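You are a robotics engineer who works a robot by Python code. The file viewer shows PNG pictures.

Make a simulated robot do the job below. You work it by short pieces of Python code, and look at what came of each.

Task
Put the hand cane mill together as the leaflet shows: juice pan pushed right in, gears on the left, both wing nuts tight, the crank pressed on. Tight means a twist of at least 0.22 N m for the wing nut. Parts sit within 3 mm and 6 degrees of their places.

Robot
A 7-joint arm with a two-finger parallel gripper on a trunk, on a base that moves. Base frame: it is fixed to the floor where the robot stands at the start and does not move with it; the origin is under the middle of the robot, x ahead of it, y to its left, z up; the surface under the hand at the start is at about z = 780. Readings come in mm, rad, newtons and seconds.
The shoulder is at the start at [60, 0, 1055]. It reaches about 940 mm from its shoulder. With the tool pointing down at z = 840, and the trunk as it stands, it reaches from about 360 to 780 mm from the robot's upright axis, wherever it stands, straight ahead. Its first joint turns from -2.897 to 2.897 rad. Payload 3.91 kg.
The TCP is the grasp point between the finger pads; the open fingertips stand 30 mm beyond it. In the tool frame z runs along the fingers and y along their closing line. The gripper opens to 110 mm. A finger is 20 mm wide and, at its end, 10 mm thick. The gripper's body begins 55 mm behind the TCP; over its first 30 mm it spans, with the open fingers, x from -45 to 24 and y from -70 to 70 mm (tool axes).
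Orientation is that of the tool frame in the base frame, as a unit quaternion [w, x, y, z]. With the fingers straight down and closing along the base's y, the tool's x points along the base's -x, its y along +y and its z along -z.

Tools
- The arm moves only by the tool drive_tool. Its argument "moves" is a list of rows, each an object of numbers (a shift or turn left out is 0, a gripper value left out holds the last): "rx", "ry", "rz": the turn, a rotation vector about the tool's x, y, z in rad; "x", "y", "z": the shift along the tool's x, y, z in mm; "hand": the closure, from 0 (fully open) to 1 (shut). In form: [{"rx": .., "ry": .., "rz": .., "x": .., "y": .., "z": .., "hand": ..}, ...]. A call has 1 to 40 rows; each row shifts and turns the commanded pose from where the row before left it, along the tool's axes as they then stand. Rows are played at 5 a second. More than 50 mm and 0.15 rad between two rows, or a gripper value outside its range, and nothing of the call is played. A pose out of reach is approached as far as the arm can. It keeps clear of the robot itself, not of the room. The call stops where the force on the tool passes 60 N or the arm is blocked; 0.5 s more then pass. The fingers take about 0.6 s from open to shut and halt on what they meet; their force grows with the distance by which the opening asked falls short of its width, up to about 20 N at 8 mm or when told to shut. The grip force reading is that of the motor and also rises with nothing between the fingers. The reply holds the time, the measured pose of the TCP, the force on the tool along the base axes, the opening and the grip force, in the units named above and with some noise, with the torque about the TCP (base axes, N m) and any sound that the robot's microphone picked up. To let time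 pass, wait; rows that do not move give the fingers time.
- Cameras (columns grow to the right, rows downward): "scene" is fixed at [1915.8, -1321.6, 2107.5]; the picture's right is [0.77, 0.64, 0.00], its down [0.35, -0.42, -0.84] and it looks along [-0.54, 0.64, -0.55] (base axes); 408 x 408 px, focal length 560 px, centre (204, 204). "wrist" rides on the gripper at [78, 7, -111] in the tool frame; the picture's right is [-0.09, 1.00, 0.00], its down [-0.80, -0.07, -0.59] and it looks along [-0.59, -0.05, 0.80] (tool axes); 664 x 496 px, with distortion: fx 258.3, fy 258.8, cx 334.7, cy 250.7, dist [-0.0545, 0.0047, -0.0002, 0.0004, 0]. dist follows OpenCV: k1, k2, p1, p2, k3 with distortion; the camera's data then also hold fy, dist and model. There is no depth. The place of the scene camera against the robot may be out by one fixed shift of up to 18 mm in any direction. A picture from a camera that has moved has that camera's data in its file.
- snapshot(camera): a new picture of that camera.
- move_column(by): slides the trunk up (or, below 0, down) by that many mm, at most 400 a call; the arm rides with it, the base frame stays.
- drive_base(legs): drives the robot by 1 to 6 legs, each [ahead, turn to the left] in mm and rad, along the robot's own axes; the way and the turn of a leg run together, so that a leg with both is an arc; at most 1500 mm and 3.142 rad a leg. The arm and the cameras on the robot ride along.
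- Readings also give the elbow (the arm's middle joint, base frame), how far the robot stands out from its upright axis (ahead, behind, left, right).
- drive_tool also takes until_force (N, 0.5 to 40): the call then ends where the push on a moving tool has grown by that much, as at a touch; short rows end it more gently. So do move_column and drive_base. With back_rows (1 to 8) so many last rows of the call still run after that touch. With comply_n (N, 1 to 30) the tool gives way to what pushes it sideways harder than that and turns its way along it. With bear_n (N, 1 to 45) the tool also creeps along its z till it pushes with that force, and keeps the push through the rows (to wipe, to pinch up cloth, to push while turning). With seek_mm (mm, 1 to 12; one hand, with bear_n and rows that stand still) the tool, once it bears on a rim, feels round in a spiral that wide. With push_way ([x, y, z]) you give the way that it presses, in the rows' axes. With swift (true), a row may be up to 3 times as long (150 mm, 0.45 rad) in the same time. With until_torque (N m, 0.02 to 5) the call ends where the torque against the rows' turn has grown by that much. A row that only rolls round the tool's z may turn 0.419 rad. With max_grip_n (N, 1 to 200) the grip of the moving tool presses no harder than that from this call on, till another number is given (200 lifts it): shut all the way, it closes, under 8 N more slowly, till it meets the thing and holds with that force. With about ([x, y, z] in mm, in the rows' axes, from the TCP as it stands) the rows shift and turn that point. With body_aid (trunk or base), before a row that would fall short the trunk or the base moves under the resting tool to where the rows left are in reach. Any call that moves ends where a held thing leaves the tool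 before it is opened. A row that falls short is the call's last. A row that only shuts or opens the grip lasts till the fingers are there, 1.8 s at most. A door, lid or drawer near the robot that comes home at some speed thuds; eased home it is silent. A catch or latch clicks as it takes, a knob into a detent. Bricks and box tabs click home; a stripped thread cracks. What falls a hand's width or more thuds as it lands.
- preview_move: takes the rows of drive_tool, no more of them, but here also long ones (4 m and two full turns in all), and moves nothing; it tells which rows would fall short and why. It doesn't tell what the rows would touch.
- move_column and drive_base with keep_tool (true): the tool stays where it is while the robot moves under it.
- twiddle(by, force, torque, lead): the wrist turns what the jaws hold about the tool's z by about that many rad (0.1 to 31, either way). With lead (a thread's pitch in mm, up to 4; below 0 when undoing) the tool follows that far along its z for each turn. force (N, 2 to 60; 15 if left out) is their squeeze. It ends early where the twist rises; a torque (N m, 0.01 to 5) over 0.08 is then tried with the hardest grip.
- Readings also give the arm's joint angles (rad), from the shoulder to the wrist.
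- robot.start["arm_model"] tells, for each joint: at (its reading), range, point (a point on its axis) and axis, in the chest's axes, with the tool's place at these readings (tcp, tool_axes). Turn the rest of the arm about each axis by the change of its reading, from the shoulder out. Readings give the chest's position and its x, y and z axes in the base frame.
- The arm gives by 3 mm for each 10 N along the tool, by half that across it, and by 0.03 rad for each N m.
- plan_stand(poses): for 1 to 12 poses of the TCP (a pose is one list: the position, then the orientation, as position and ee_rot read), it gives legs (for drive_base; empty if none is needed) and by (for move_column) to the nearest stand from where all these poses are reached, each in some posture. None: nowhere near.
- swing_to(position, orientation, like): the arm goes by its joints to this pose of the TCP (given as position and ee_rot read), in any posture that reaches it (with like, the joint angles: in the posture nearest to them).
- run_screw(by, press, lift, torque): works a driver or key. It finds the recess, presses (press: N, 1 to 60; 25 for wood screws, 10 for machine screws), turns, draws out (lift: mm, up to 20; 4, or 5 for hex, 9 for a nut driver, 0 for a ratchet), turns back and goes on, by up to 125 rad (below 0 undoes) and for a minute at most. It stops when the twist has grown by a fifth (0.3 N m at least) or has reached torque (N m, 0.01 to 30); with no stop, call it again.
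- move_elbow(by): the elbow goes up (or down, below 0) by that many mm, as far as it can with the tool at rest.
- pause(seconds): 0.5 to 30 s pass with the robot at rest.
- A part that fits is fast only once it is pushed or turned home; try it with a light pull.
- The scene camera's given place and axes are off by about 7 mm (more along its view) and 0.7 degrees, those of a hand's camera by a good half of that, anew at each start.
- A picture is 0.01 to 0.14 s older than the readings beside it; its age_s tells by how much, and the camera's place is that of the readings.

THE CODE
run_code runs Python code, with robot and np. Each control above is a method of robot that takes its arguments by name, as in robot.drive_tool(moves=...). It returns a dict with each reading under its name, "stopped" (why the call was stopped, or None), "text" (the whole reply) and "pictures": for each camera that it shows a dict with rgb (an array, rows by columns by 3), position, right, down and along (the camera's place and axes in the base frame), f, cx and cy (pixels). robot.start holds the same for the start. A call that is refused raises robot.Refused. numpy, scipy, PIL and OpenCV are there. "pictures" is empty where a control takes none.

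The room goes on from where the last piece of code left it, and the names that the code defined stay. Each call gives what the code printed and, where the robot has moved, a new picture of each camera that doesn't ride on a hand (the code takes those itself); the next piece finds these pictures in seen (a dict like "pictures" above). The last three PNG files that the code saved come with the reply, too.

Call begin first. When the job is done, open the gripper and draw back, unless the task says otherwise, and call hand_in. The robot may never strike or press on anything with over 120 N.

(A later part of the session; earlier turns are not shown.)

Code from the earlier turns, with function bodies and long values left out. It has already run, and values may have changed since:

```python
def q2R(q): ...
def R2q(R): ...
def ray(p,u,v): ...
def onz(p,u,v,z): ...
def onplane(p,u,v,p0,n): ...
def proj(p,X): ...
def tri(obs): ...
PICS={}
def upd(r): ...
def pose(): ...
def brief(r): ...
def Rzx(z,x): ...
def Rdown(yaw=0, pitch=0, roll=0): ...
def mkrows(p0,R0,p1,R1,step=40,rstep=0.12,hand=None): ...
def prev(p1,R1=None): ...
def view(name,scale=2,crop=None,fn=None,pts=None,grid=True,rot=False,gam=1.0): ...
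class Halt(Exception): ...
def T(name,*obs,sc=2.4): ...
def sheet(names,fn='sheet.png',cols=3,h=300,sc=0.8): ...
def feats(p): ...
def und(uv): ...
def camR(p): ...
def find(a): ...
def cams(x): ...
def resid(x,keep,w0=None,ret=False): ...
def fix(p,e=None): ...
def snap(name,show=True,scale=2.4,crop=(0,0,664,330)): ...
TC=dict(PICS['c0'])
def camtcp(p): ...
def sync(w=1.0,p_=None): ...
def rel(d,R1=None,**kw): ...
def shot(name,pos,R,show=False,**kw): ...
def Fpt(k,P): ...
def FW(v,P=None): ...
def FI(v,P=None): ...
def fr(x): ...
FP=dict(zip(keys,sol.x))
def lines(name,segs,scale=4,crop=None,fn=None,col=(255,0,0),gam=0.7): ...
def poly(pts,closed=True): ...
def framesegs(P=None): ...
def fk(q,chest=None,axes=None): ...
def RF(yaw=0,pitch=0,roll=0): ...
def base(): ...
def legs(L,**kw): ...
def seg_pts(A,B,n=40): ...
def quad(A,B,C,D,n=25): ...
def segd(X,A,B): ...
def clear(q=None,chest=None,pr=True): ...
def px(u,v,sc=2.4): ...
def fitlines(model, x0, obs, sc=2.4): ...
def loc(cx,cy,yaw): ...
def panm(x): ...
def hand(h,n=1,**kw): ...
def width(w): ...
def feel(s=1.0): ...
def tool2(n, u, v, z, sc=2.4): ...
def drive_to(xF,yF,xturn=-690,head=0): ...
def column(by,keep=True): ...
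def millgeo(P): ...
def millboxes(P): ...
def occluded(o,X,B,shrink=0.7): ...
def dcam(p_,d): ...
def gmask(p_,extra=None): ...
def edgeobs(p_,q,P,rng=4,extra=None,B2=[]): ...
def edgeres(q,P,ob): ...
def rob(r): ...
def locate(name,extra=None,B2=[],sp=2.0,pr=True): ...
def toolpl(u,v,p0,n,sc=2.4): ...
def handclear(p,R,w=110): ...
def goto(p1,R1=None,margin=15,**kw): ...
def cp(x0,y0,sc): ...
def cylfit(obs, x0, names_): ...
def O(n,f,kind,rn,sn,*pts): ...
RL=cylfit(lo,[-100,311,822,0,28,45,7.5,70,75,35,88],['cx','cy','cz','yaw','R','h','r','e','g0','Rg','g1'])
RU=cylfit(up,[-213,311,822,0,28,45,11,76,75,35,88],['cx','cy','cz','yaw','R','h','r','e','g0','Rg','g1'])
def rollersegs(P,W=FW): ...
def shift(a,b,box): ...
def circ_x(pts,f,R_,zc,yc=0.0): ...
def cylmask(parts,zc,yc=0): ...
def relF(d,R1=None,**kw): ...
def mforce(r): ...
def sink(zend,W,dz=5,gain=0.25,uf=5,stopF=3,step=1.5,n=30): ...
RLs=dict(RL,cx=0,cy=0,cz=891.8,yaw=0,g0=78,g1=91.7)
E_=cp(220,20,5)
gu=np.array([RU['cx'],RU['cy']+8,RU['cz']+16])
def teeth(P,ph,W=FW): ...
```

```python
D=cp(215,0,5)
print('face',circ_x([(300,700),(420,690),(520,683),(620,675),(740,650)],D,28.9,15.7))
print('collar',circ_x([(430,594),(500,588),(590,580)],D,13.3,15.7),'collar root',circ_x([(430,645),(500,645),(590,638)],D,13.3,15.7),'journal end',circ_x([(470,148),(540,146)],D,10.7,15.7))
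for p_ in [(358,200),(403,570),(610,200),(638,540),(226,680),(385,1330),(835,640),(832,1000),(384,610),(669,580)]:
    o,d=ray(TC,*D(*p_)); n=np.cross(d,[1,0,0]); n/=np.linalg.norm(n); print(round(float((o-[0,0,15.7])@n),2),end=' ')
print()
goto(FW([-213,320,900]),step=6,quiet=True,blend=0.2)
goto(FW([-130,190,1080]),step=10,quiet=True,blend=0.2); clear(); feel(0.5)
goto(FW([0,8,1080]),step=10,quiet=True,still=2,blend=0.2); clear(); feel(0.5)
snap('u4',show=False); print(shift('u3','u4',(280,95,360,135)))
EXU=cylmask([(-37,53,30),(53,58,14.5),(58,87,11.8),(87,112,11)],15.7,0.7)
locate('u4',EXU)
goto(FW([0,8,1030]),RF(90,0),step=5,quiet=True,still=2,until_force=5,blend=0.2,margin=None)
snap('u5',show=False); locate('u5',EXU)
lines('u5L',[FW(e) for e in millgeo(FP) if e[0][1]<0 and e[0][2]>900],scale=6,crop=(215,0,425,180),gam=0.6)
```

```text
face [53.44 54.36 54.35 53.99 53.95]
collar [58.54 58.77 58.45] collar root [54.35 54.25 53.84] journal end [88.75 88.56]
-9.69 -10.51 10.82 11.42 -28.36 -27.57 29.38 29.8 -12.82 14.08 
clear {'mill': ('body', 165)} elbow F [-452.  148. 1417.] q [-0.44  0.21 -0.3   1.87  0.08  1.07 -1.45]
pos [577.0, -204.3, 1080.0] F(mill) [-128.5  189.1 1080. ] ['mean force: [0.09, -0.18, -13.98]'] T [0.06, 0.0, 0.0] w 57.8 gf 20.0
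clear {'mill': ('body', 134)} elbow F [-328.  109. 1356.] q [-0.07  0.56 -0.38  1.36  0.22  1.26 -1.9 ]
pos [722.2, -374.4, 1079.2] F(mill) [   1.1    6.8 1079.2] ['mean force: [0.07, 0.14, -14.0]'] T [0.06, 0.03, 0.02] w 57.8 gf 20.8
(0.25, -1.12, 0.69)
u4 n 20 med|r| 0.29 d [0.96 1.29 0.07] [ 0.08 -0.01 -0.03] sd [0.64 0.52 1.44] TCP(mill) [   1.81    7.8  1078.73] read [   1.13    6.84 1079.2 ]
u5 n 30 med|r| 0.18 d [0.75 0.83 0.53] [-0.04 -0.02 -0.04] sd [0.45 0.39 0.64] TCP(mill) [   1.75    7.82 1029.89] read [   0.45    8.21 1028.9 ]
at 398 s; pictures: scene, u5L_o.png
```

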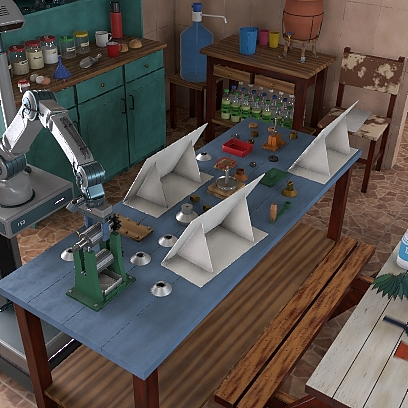

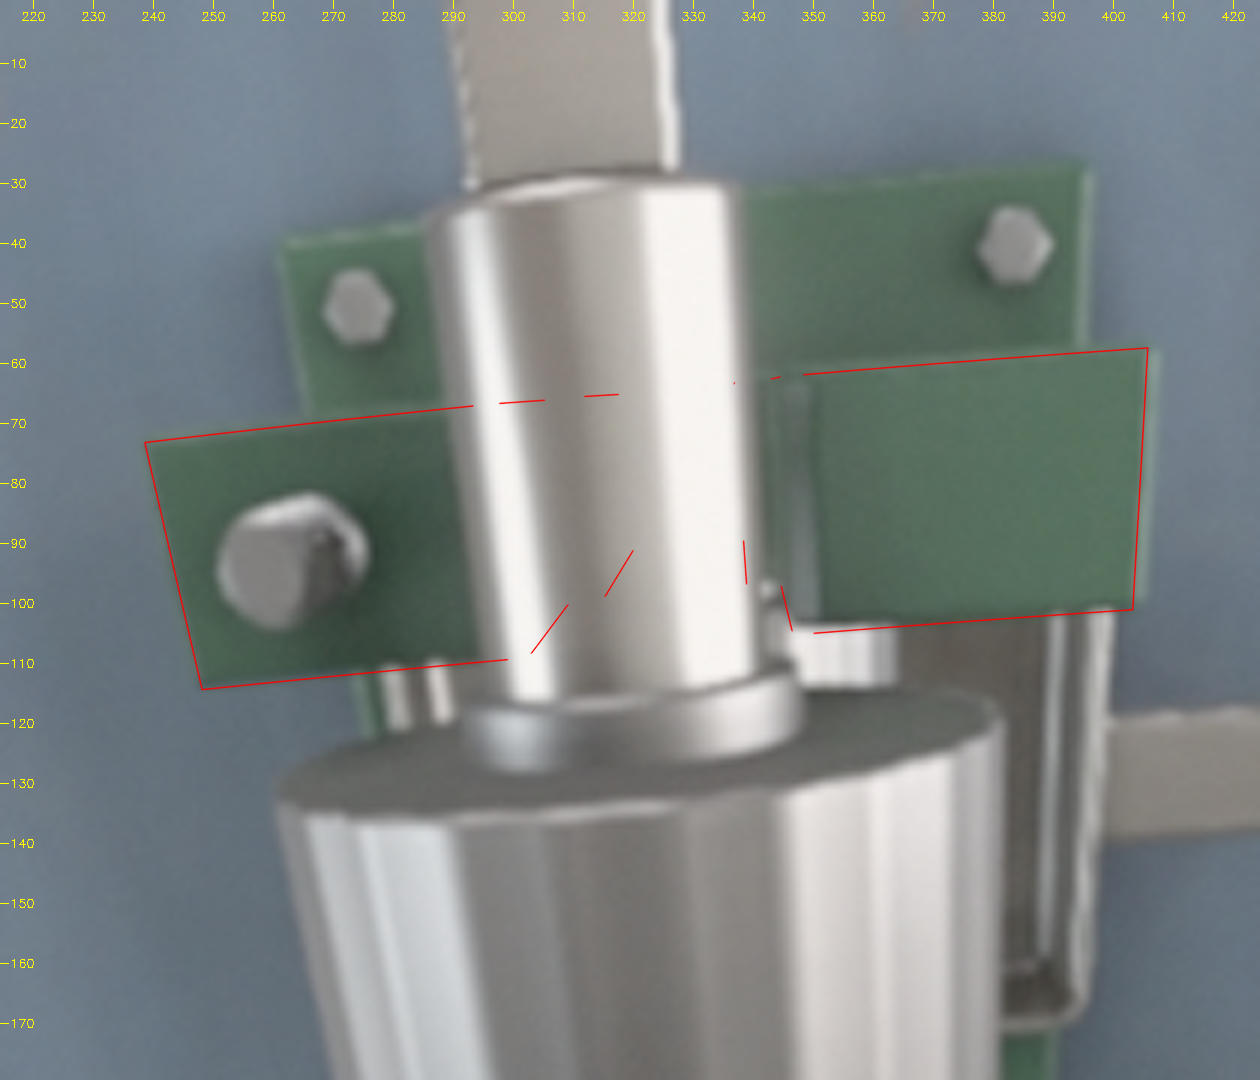

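```python
relF([-1.1,2.1,-6],RF(90,-1.2),step=3,quiet=True,blend=0,until_force=4,margin=None,still=2)
snap('u6',show=False); t,R_=locate('u6',EXU)
e=np.array([0.6,9.9])-FI(t)[:2]
relF([e[0]*0.8,e[1]*0.8,-4],step=2,quiet=True,blend=0,until_force=4,margin=None,still=2)
snap('u7',show=False); t,R_=locate('u7',EXU)
for k in range(6):
    r=relF([0,0,-4],step=1.5,quiet=True,blend=0,until_force=3,margin=None,ok=True,still=3); F=mforce(r)
    snap('u8',show=False); t,R_=locate('u8',EXU,pr=False); print(FI(t).round(1),F.round(1),r['wrist_torque'],shift('u5','u8',(300,110,345,145)))
    if r['stopped'] or F[2]>-12: break
view('u8',scale=5,crop=(195,0,445,200),gam=0.6)
```

```text
u6 n 28 med|r| 0.51 d [0.01 0.14 1.11] [ 0.02 -0.   -0.08] sd [0.43 0.4  0.61] TCP(mill) [   0.63   10.31 1023.19] read [   0.56   10.61 1021.9 ]
u7 n 27 med|r| 0.38 d [ 0.36 -0.1   0.04] [ 0.   -0.01 -0.05] sd [0.42 0.39 0.57] TCP(mill) [   1.16    9.96 1019.45] read [   1.02   10.07 1018.8 ]
[   1.4   10.4 1015.1] [  0.2  -0.1 -14.3] [0.05, -0.01, -0.01] (-0.04, -0.14, 0.998)
[   0.3   10.3 1012.4] [  0.1  -0.  -14. ] [0.03, -0.02, 0.03] (-0.08, -0.15, 0.996)
[   1.6   10.4 1007.8] [  0.1  -0.1 -14.3] [0.1, 0.03, -0.07] (-0.1, -0.16, 0.994)
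[   0.8   10.5 1003.8] [ -0.2   0.4 -14.2] [0.02, -0.01, -0.01] (-0.11, -0.19, 0.992)
[  0.6   9.9 999.9] [ -0.2   0.2 -14.4] [0.02, 0.01, 0.0] (-0.05, -0.25, 0.984)
[  0.3   9.4 996.5] [  0.1   0.5 -14.3] [0.05, -0.02, 0.0] (-0.1, -0.16, 0.929)
at 409 s; pictures: scene, u8.png
```

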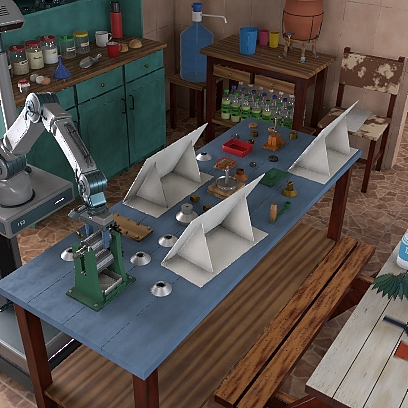

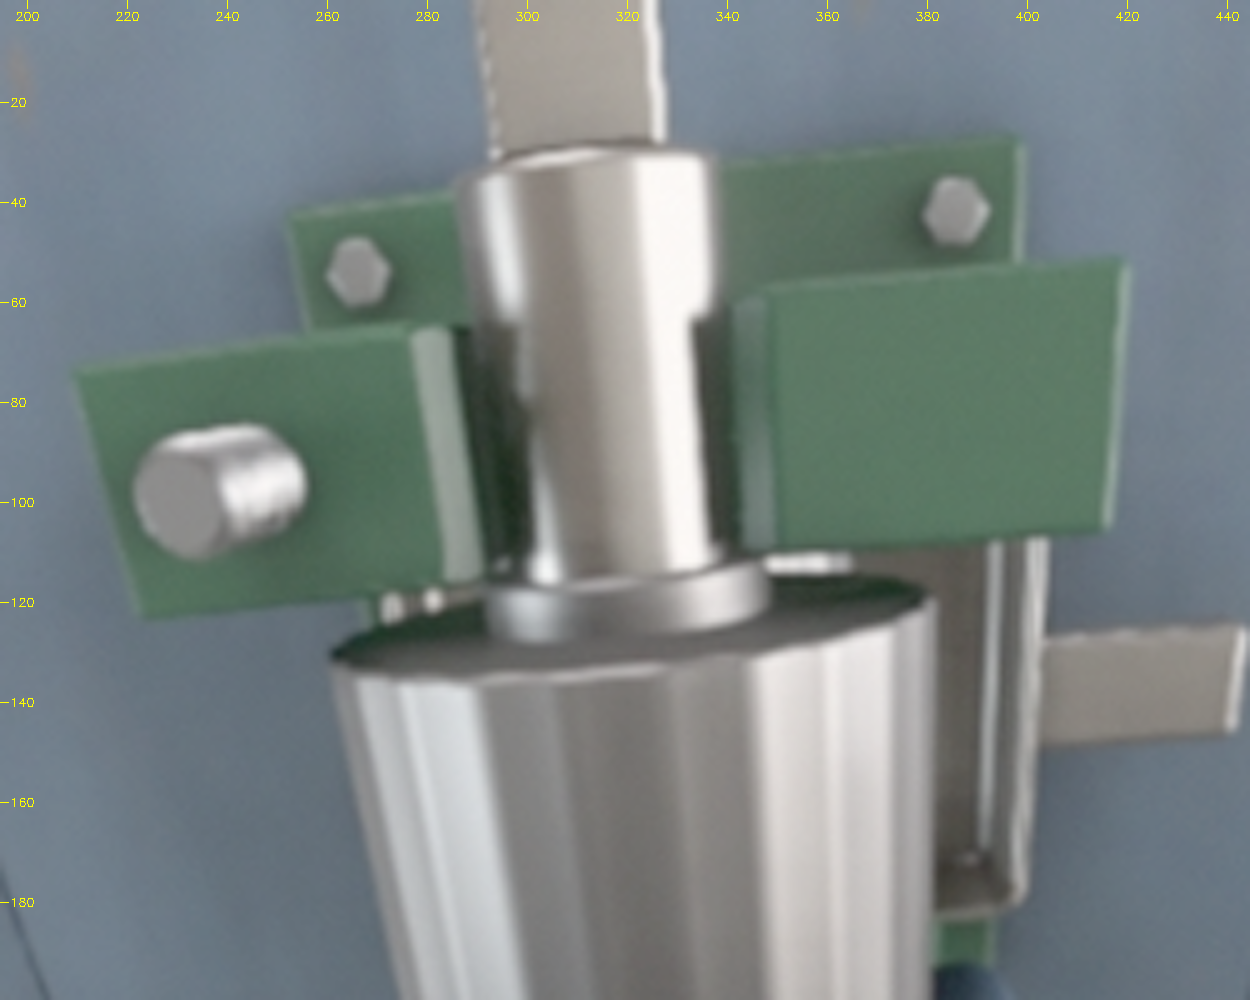

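```python
sink(979,14.2)
for k in range(14):
    r=relF([0,0,-1.5],blend=0,margin=None,quiet=True,still=3); F=mforce(r); print(FI(r['position']).round(1),F.round(1),r['wrist_torque'])
    if F[2]>-2: break
snap('u9',show=False); locate('u9',EXU); view('u9',scale=4,crop=(165,0,475,260),gam=0.6)
print(shift('u3','u9',(300,110,345,145)))
```

```text
[  1.1   9.1 991.4] [ -1.2  -0.1 -13.7] [0.03, 0.03, -0.03] 57.8 
[ -0.6   9.5 986.2] [ -0.4   0.1 -14.1] [0.05, -0.01, -0.03] 57.8 
[  0.2   8.6 981.8] [  0.3  -0.  -14.2] [0.02, 0.0, 0.0] 57.8 
[ -0.5   8.7 979.4] [  0.4  -0.1 -14.1] [0.05, -0.03, -0.03] 57.8 
[  0.3   8.8 976.9] [  0.2   0.1 -14.2] [0.05, -0.02, 0.01]
[  0.7   9.2 976.3] [ -0.1  -0.1 -14.3] [0.06, -0.02, -0.01]
[ -0.2   9.  976.2] [  0.1   0.9 -14.2] [0.08, 0.0, -0.02]
[ -0.7   8.4 975. ] [  0.5   2.5 -13.5] [0.05, 0.01, -0.04]
[ -0.8   8.4 971.7] [  0.2   2.8 -13.9] [0.05, 0.05, -0.01]
[ -0.    8.6 971.4] [  0.1   2.1 -13.5] [0.01, 0.02, 0.0]
[ -0.3   8.6 969.3] [  0.4   2.5 -13.7] [0.03, 0.01, -0.02]
[ -1.4   8.6 968. ] [  1.2   1.  -12.5] [-0.05, -0.04, 0.08]
[ -1.1   8.4 967.6] [ 1.3  1.8 -9.3] [0.0, -0.01, -0.02]
[ -1.1   8.4 967.6] [ 1.4  1.9 -3.7] [0.0, 0.04, -0.02]
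[ -1.1   8.4 967.6] [ 1.2  1.9 -0.4] [-0.05, 0.01, -0.03]
u9 n 31 med|r| 0.82 d [-1.11  0.33  0.4 ] [ 0.    0.01 -0.07] sd [0.31 0.26 0.29] TCP(mill) [  0.71   9.04 969.34] read [ -1.13   8.45 967.6 ]
(-0.49, -0.66, 0.566)
at 426 s; pictures: scene, u9.png
```

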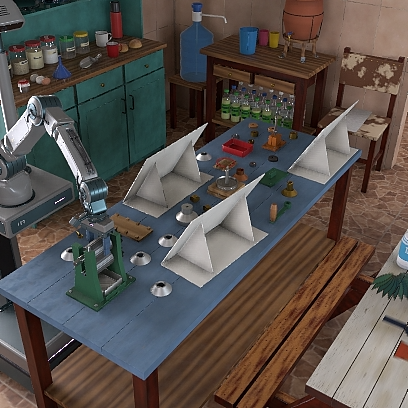

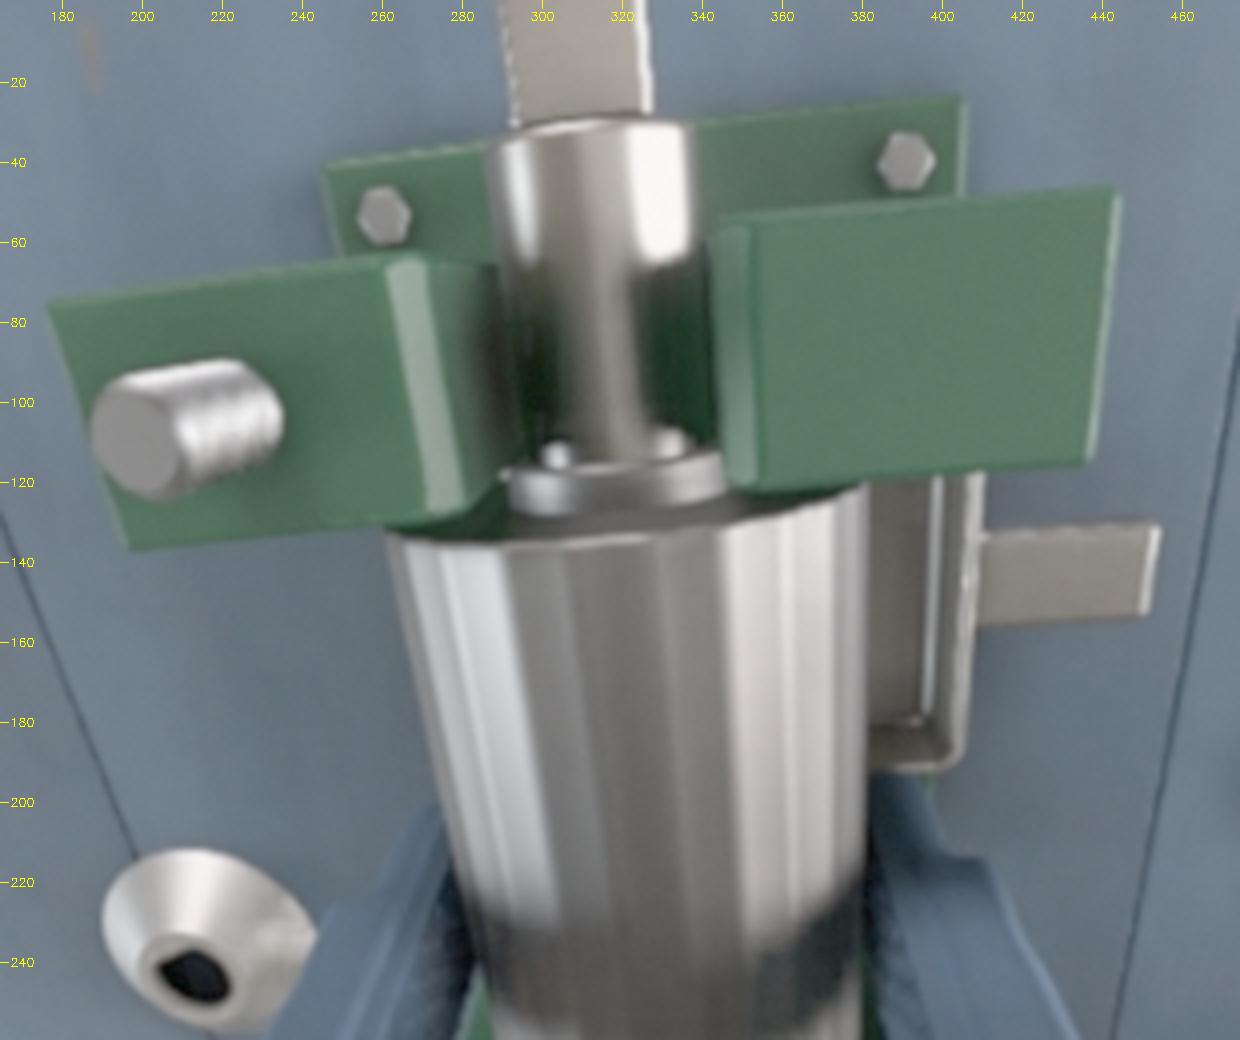

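```python
relF([0.2,0.3,0.2],blend=0,margin=None,quiet=True)
hand(width(76),2); sync(0.5)
goto(FW([0,9,1070]),RF(90,0),step=10,until_force=5,margin=None,quiet=True,still=2)
snap('u10',show=False); locate('u10')
goto(FW([-60,120,1090]),RF(-10,0),quiet=True)
goto(FW([-20,200,1060]),RF(-90,20),quiet=True); clear()
shot('u11',FW([-10,190,1000]),RF(-90,55)); clear(); locate('u11')
RUs=dict(RU,cx=0,cy=-0.5,cz=952.5,yaw=0,g0=78,g1=91.7); RLs['cy']=-0.5
lines('u11L',rollersegs(RUs)[-24:]+rollersegs(RLs)[-24:],scale=5,crop=(240,0,440,270),gam=0.5)
lines('u10L',rollersegs(RUs),scale=5,crop=(220,0,440,270),gam=0.6)
```

```text
t 429.0 pos [720.8, -373.0, 968.7] q [0.008, 0.737, -0.675, 0.009] F [0.5, 0.3, -1.0] T [0.01, -0.01, -0.03] w 75.7 gf 0.1 stop None
   > mean force: [-0.08, 0.1, -1.86]
   > joints allow a turn about the tool's z of: [5.411, -1.92]
u10 n 162 med|r| 0.46 d [-0.19 -0.18  0.15] [-0.03 -0.01 -0.01] sd [0.52 0.44 0.57] TCP(mill) [   0.29    9.33 1067.61] read [   0.67    8.39 1068.7 ]
clear {'leaf1': ('cam', 178), 'leaf2': ('body2', 170), 'mill': ('body', 165)} elbow F [-365.  319. 1303.] q [-0.94  0.8  -1.12  1.44  0.38  1.29  1.44]
clear {'leaf1': ('fore2', 67), 'leaf2': ('body2', 115), 'mill': ('body', 155)} elbow F [-354.  401. 1184.] q [-1.05  1.18 -1.23  1.4   0.12  1.25  1.65]
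u11 n 70 med|r| 0.34 d [-1.33 -0.45  0.29] [-0.03 -0.01 -0.03] sd [0.68 0.83 0.91] TCP(mill) [-11.38 190.83 999.11] read [ -9.63 189.7  999.3 ]
at 442 s; pictures: scene, u11L_o.png, u10L_o.png
```

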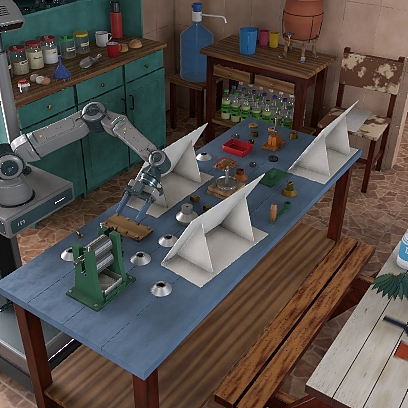

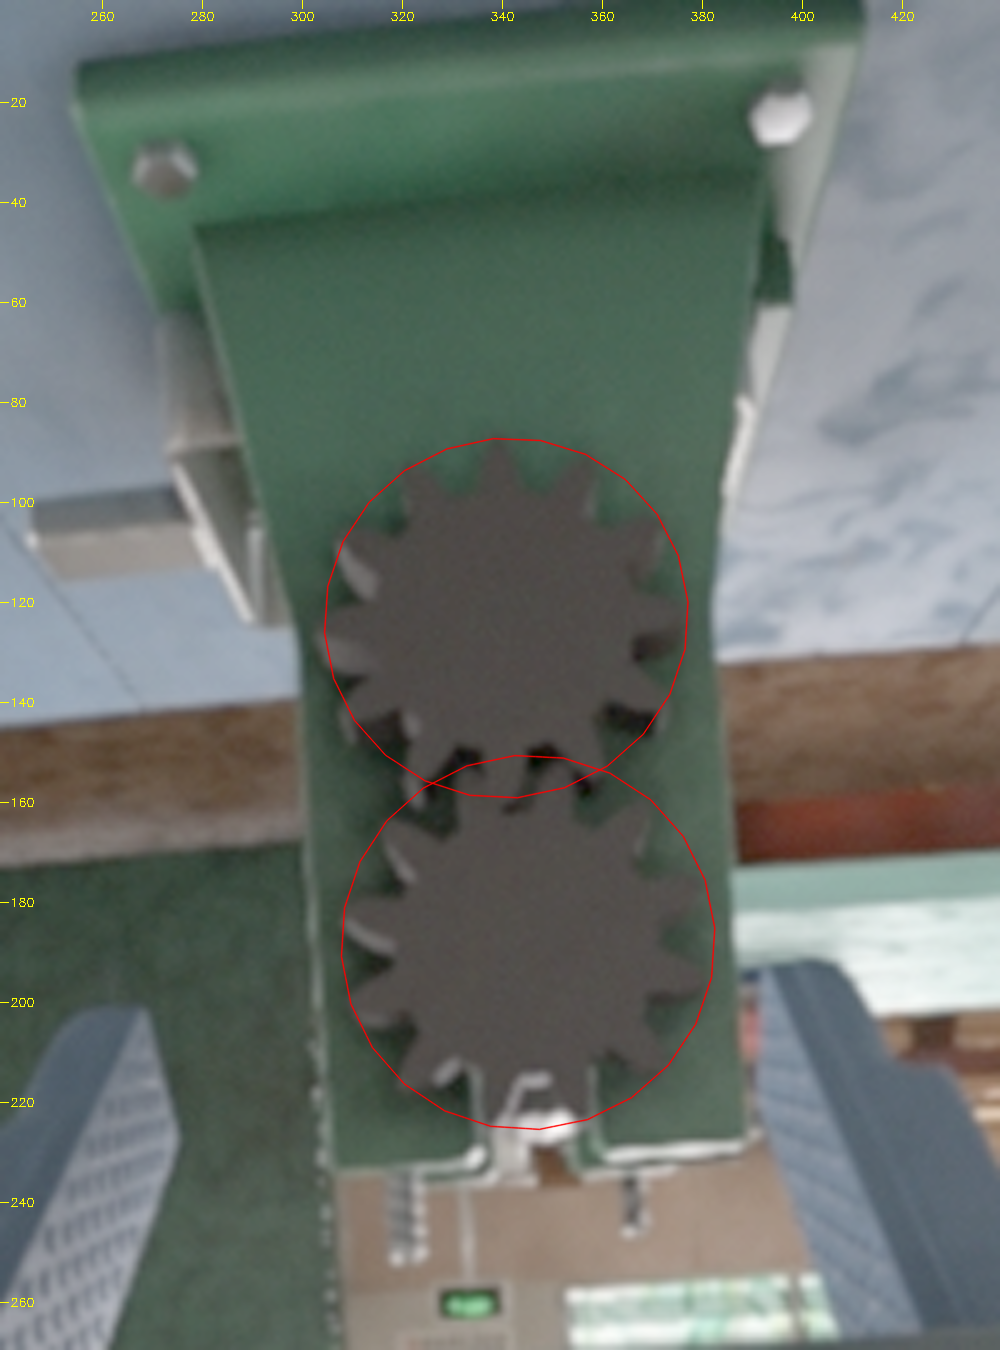

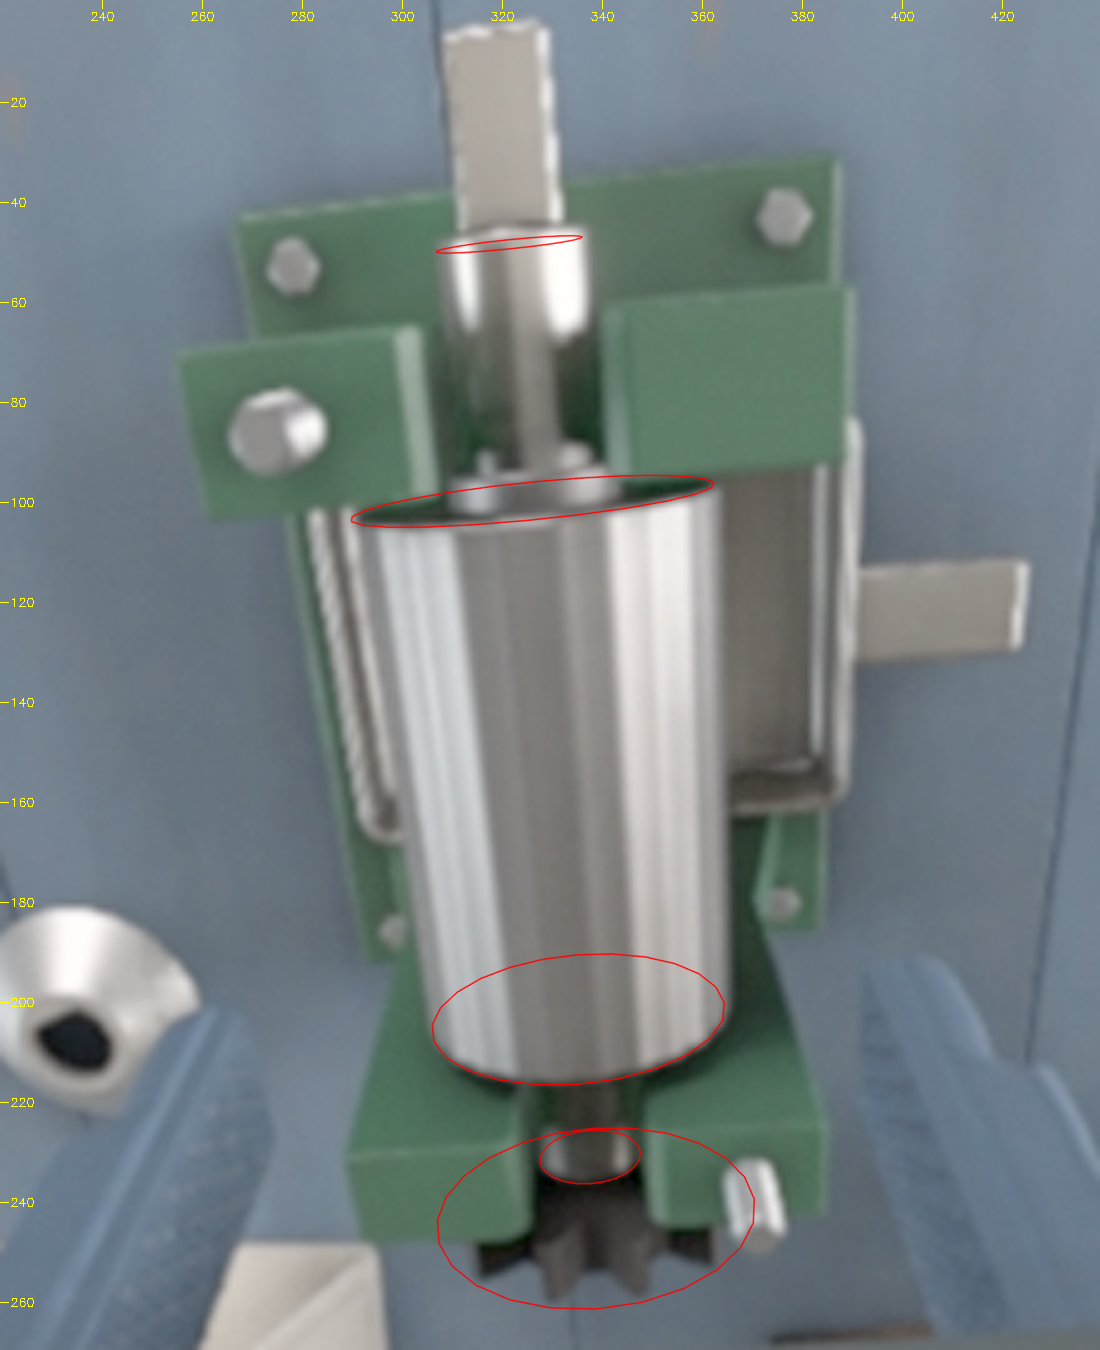

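```python
goto(FW([-20,200,1080]),RF(-90,15),quiet=True); clear()
goto(FW([-170,120,1130]),RF(0,0),quiet=True); clear()
r=upd(robot.move_elbow(by=100)); clear()
column(108,keep=False)
drive_to(-550,345)
clear()
```

```text
clear {'leaf1': ('cam', 193), 'leaf2': ('body2', 183), 'mill': ('body', 178)} elbow F [-367.  302. 1318.] q [-0.91  0.76 -1.1   1.41  0.41  1.33  1.42]
clear {} elbow F [-509.  128. 1432.] q [-0.89  0.06 -0.9   1.92  0.06  1.18 -0.04]
clear {} elbow F [-509.  128. 1432.] q [-0.89  0.07 -0.9   1.92  0.06  1.19 -0.03]
t 449.1 pos [541.5, -276.1, 1237.9] q [0.0, -0.044, 0.999, 0.001] F [0.4, -0.1, -1.0] T [0.0, -0.02, 0.01] w 75.7 gf 0.0 stop None
[93.8, -327.5, 1160.8]
clear {} elbow F [-507.  130. 1538.] q [-0.94  0.07 -0.95  1.91  0.06  1.19 -0.04]
t 450.3 pos [471.3, -282.2, 1238.0] q [0.0, -0.043, 0.999, 0.001] F [-0.5, -0.7, -0.2] T [0.04, -0.03, -0.02] w 75.7 gf 0.1 stop None
base [21.6, -333.8, 0.084] chest [23.2, -334.4, 1161.1] F [-691.641  108.157] head -0.16327968765213896
t 454.4 pos [-23.0, 115.5, 1237.6] q [0.002, 0.735, -0.678, -0.001] F [0.6, -0.7, 0.0] T [0.01, 0.02, 0.0] w 75.7 gf 0.1 stop None
base [21.0, -330.2, 1.641] chest [23.4, -333.2, 1161.5] F [-691.336  109.334] head 89.3599373052139
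t 456.0 pos [-40.6, 354.0, 1235.7] q [0.002, 0.734, -0.68, 0.0] F [0.8, 0.7, 0.4] T [-0.06, 0.01, -0.01] w 75.7 gf 0.0 stop None
base [6.3, -96.9, 1.649] chest [5.8, -95.0, 1160.3] F [-687.921  348.159] head 89.15295758137073
t 460.0 pos [454.0, -33.4, 1237.3] q [0.0, -0.06, 0.998, 0.001] F [0.3, 1.0, -0.7] T [-0.02, 0.02, 0.01] w 75.7 gf 0.1 stop None
base [8.4, -100.2, 0.114] chest [4.5, -98.2, 1160.4] F [-689.498  345.086] head 1.5932853486217837
t 462.0 pos [593.8, -34.0, 1238.5] q [-0.001, -0.044, 0.999, 0.002] F [0.2, -0.2, -0.7] T [0.02, 0.01, 0.0] w 75.7 gf 0.1 stop None
base [143.1, -86.8, 0.091] chest [143.8, -84.9, 1161.0] F [-549.568  346.085] head -0.08287282066755886
clear {} elbow F [-435.  367. 1538.] q [-0.93  0.07 -0.94  1.91  0.07  1.19 -0.04]
at 462 s; pictures: scene
```

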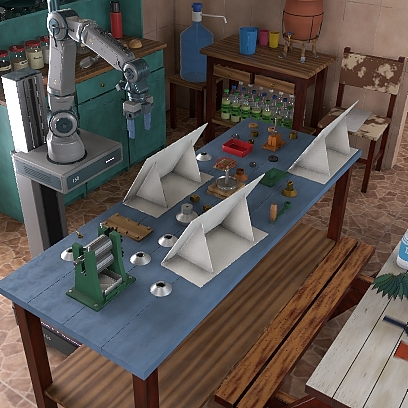

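```python
goto(FW([20,600,1180]),RF(0,0),quiet=True,hand=width(60)); clear()
shot('k1',FW([20,620,980]),RF(0,0)); clear()
shot('k2',FW([10,610,880]),RF(90,0)); clear()
view('k1',scale=7,crop=(260,50,440,190),gam=0.6)
view('k2',scale=5,crop=(230,40,480,260),gam=0.6)
```

```text
clear {} elbow F [-318.  526. 1450.] q [-0.91  0.63 -0.71  1.37  0.42  1.29  0.18]
clear {'leaf1': ('cam', 73), 'leaf2': ('body', 161)} elbow F [-271.  576. 1374.] q [-0.88  0.89 -0.6   1.53  0.59  0.9   0.08]
clear {'leaf1': ('body2', 84), 'leaf2': ('body2', 103)} elbow F [-214.  530. 1346.] q [-0.61  0.96 -0.18  1.57  0.24  0.63 -1.26]
at 469 s; pictures: scene, k1.png, k2.png
```

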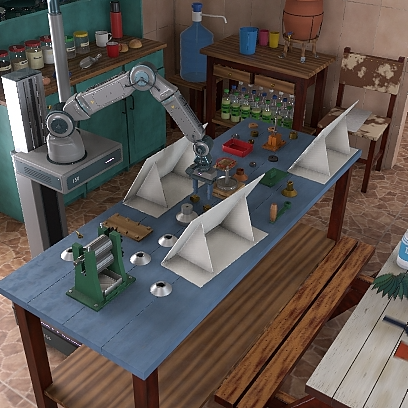

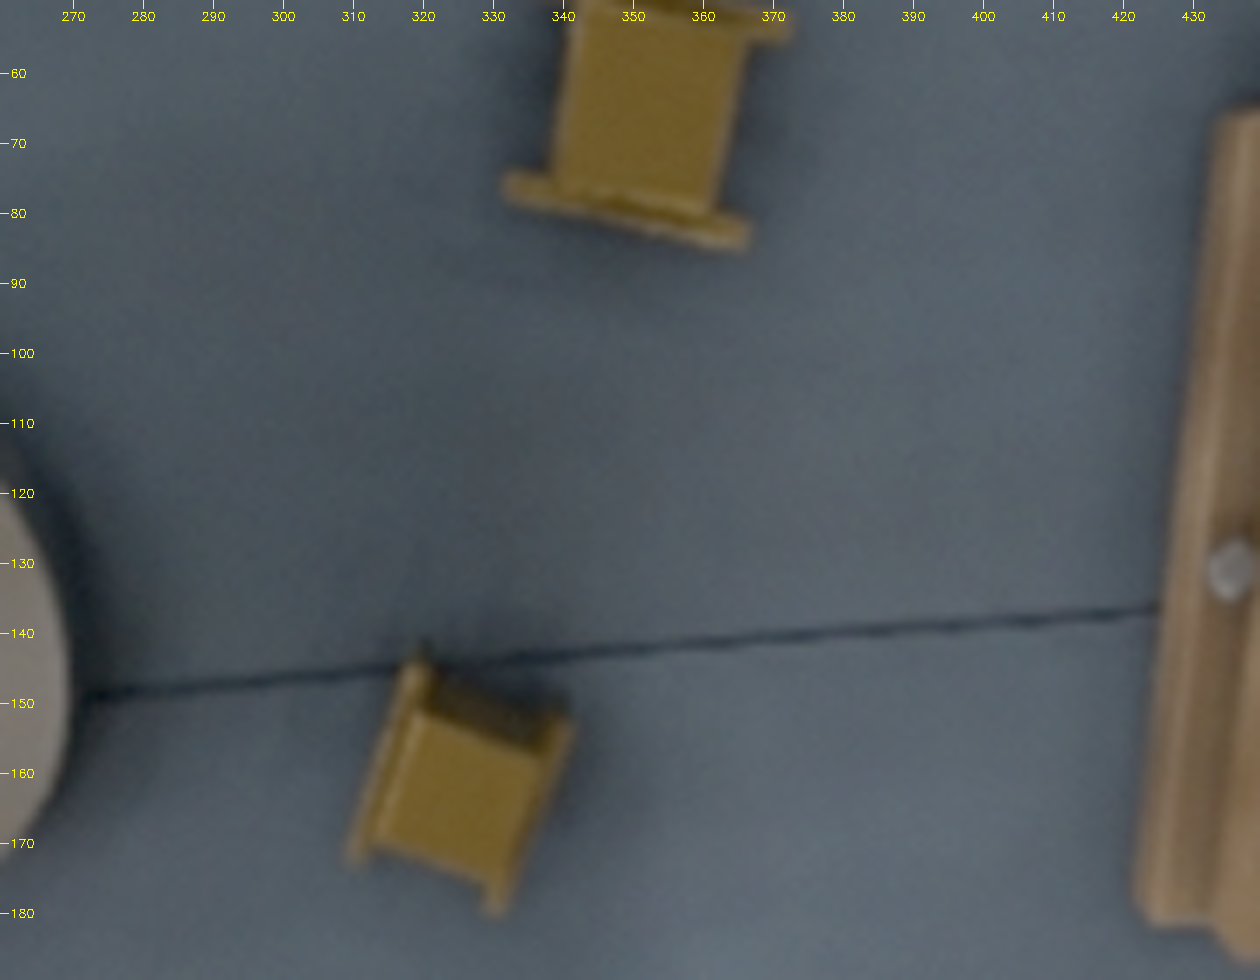

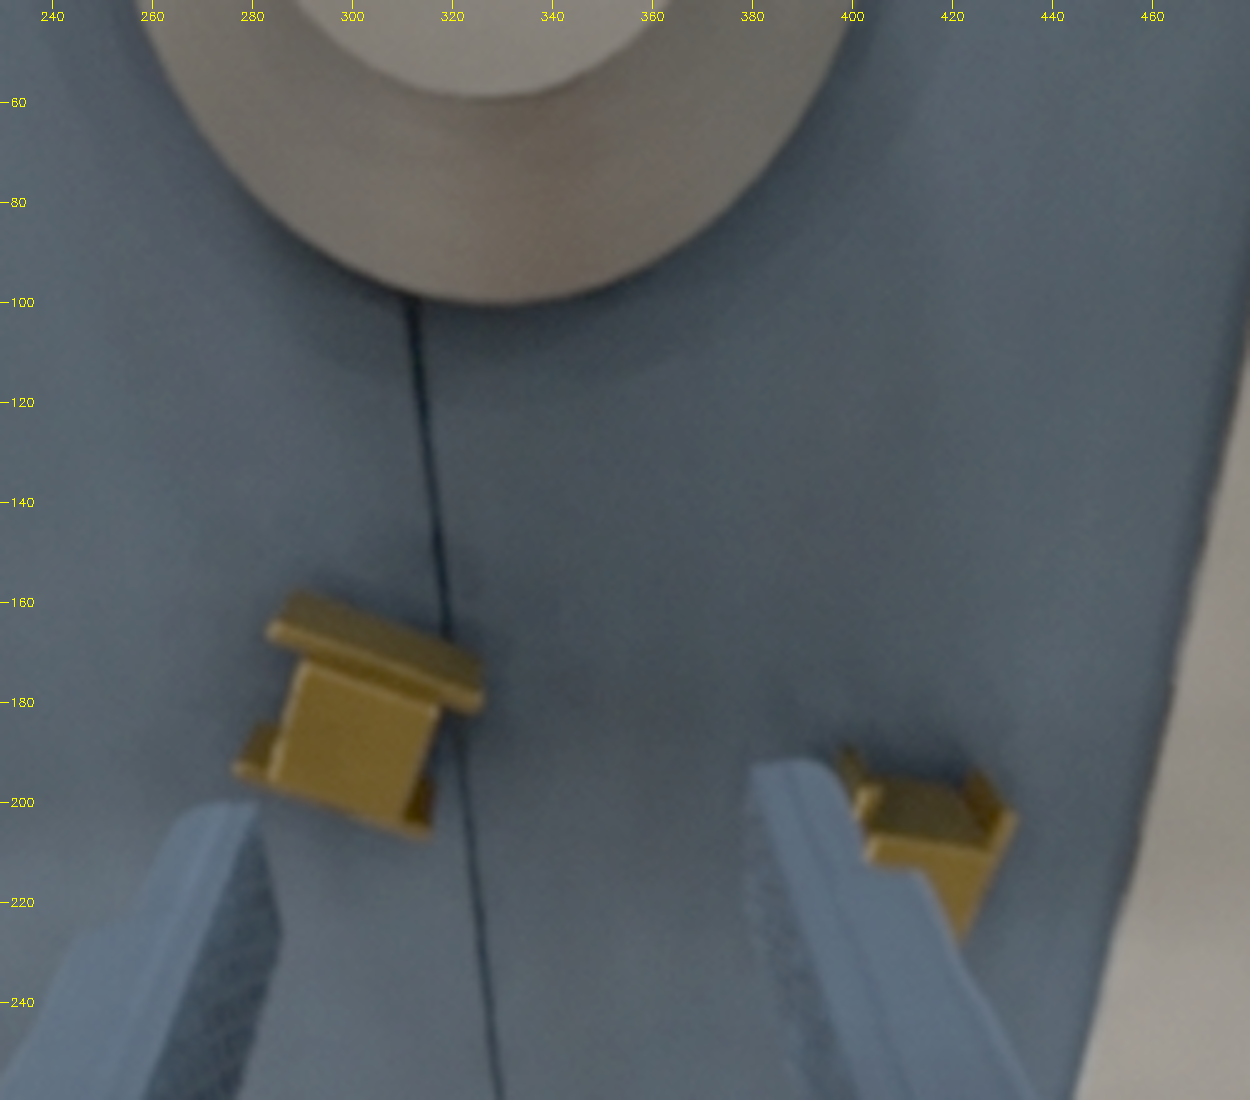

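```python
shot('k3',FW([30,570,860]),RF(70,30)); clear()
view('k3',scale=5,crop=(250,40,530,260),gam=0.6)
A=cp(260,50,7);B=cp(230,40,5)
def T2(nm,*obs):
    X,res=tri([(PICS[n],*uv) for n,uv in obs]); print(nm,FI(X).round(1),res); return FI(X)
c=[T2('c',('k1',A(*a_)),('k2',B(*b_))) for a_,b_ in[((420,712),(440,707)),((372,840),(305,660)),((492,888),(268,780)),((545,758),(400,820))]]
f_=[T2('f',('k1',A(*a_)),('k2',B(*b_))) for a_,b_ in[((415,660),(484,700)),((352,864),(268,630)),((497,914),(233,768)),((568,717),(430,832))]]
view('a2',scale=12,crop=(355,115,405,160),gam=0.6,rot=True)
view('a2',scale=10,crop=(395,55,475,125),gam=0.6,rot=True,fn='a2b.png')
```

```text
clear {'leaf1': ('fore2', 91), 'leaf2': ('body2', 81)} elbow F [-147.  331. 1324.] q [ 0.09  1.03  0.46  1.78  0.53  0.14 -1.62]
c [ 21.1 607.6 806.6] [[-0.4, -0.8], [-1.1, 0.6]]
c [ 40.1 597.9 808.4] [[-0.3, -0.6], [-0.9, 0.4]]
c [ 49.3 616.4 808.9] [[-0.2, -0.7], [-1.0, 0.4]]
c [ 29.9 626.4 805.9] [[-0.3, -0.8], [-1.0, 0.5]]
f [ 14.  607.6 804.6] [[-0.3, -0.6], [-0.7, 0.4]]
f [ 45.2 593.8 805.1] [[-0.1, -0.3], [-0.5, 0.2]]
f [ 56.2 616.5 802.7] [[-0.2, -0.7], [-0.9, 0.4]]
f [ 25.3 630.6 802.3] [[-0.2, -0.4], [-0.5, 0.3]]
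at 471 s; pictures: scene, k3.png, a2.png, a2b.png
```

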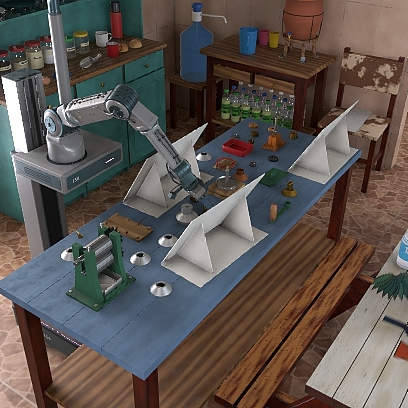

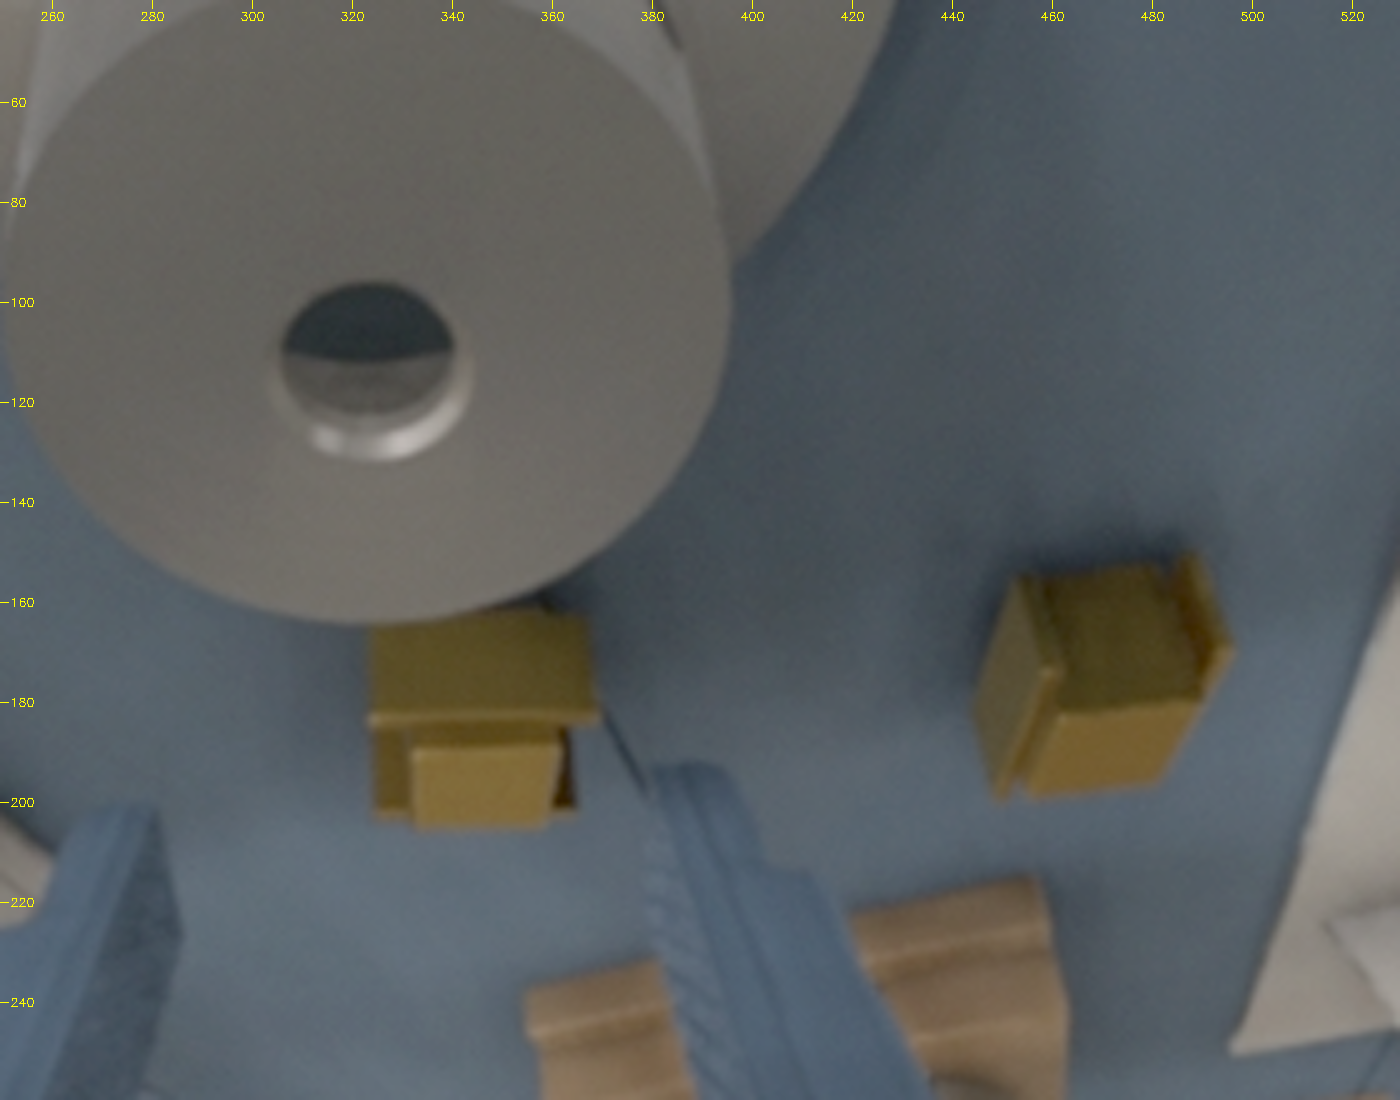

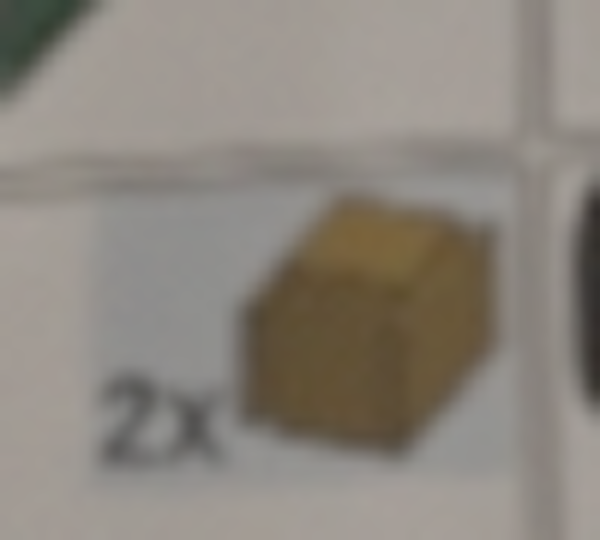

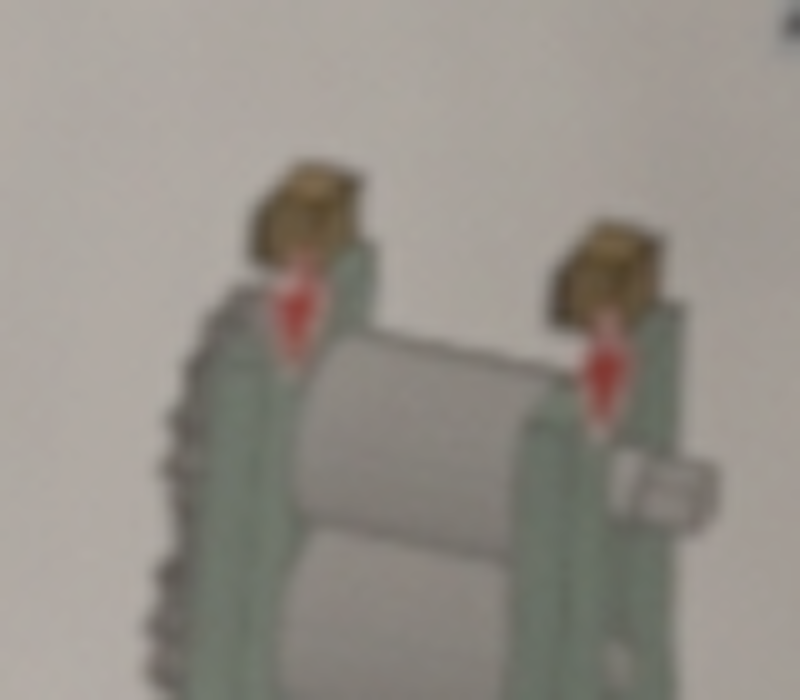

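```python
C3=cp(250,40,5)
def blockm(x,W=FW):
    cx,cy,yaw,zt,a,b,fa,fb,zf=x; L=loc(cx,cy,yaw); M={}
    for sx in(1,-1):
        for sy in(1,-1):
            M['c',sx,sy]=W(L(sx*a,sy*b,zt)); M['f',sx,sy]=W(L(sx*fa,sy*fb,zf))
    return M
def O2(n,f,*L): return [(n,k,*[(c+.5)*1-.5 for c in f(*p_)]) for k,p_ in L]
obs=O2('k1',A,(('c',-1,-1),(420,712)),(('c',1,-1),(372,840)),(('c',1,1),(492,888)),(('c',-1,1),(545,758)))\
 +O2('k2',B,(('c',-1,-1),(440,707)),(('c',1,-1),(305,660)),(('c',1,1),(268,780)),(('c',-1,1),(400,820)),(('f',1,-1),(268,624)),(('f',-1,-1),(486,694)),(('f',1,1),(231,775)),(('f',-1,1),(431,839)))\
 +O2('k3',C3,(('c',1,-1),(412,748)),(('c',-1,-1),(562,743)),(('c',1,1),(416,829)),(('c',-1,1),(547,827)),(('f',1,-1),(368,713)),(('f',-1,-1),(601,711)),(('f',1,1),(375,820)),(('f',-1,1),(576,820)))
B2=fitlines(blockm,[35,612,-24,809,11,10.7,17,13.7,803],obs,sc=1)
obs=O2('k3',C3,(('c',-1,-1),(1063,712)),(('c',-1,1),(1203,700)),(('c',1,1),(1160,783)),(('c',1,-1),(1028,797)),(('f',-1,-1),(1040,673)),(('f',-1,1),(1236,652)),(('f',1,-1),(992,800)))\
 +O2('k1',A,(('c',-1,-1),(552,185)),(('c',1,-1),(712,215)),(('f',-1,-1),(500,200)),(('f',1,-1),(748,252)))
B1=fitlines(lambda x:blockm(np.r_[x,B2[3:]]),[-55,644,78],obs,sc=1)
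def blocksegs(x,W=FW):
    M=blockm(x,W); o=[(1,1),(1,-1),(-1,-1),(-1,1)]
    return poly([M[('c',)+k] for k in o])+[(M['f',1,s],M['f',-1,s]) for s in(1,-1)]
goto(FW([30,600,920]),RF(60,10),quiet=True)
shot('k4',FW([B2[0],B2[1],870]),RF(B2[2],0),hand=width(50)); clear()
lines('k4',blocksegs(B2),scale=8,crop=(270,130,400,240),gam=0.6)
```

```text
fit [ 34.29 612.45 -25.01 806.25  10.92  10.51  17.06  13.56 802.47] rms 0.9 max 2.21
fit [-56.66 646.59  76.01] rms 1.76 max 4.23
clear {'leaf1': ('cam', 93), 'leaf2': ('body', 91)} elbow F [-241.  602. 1296.] q [-0.86  1.13 -0.62  1.47  0.81  0.82  0.38]
at 475 s; pictures: scene, k4_o.png
```

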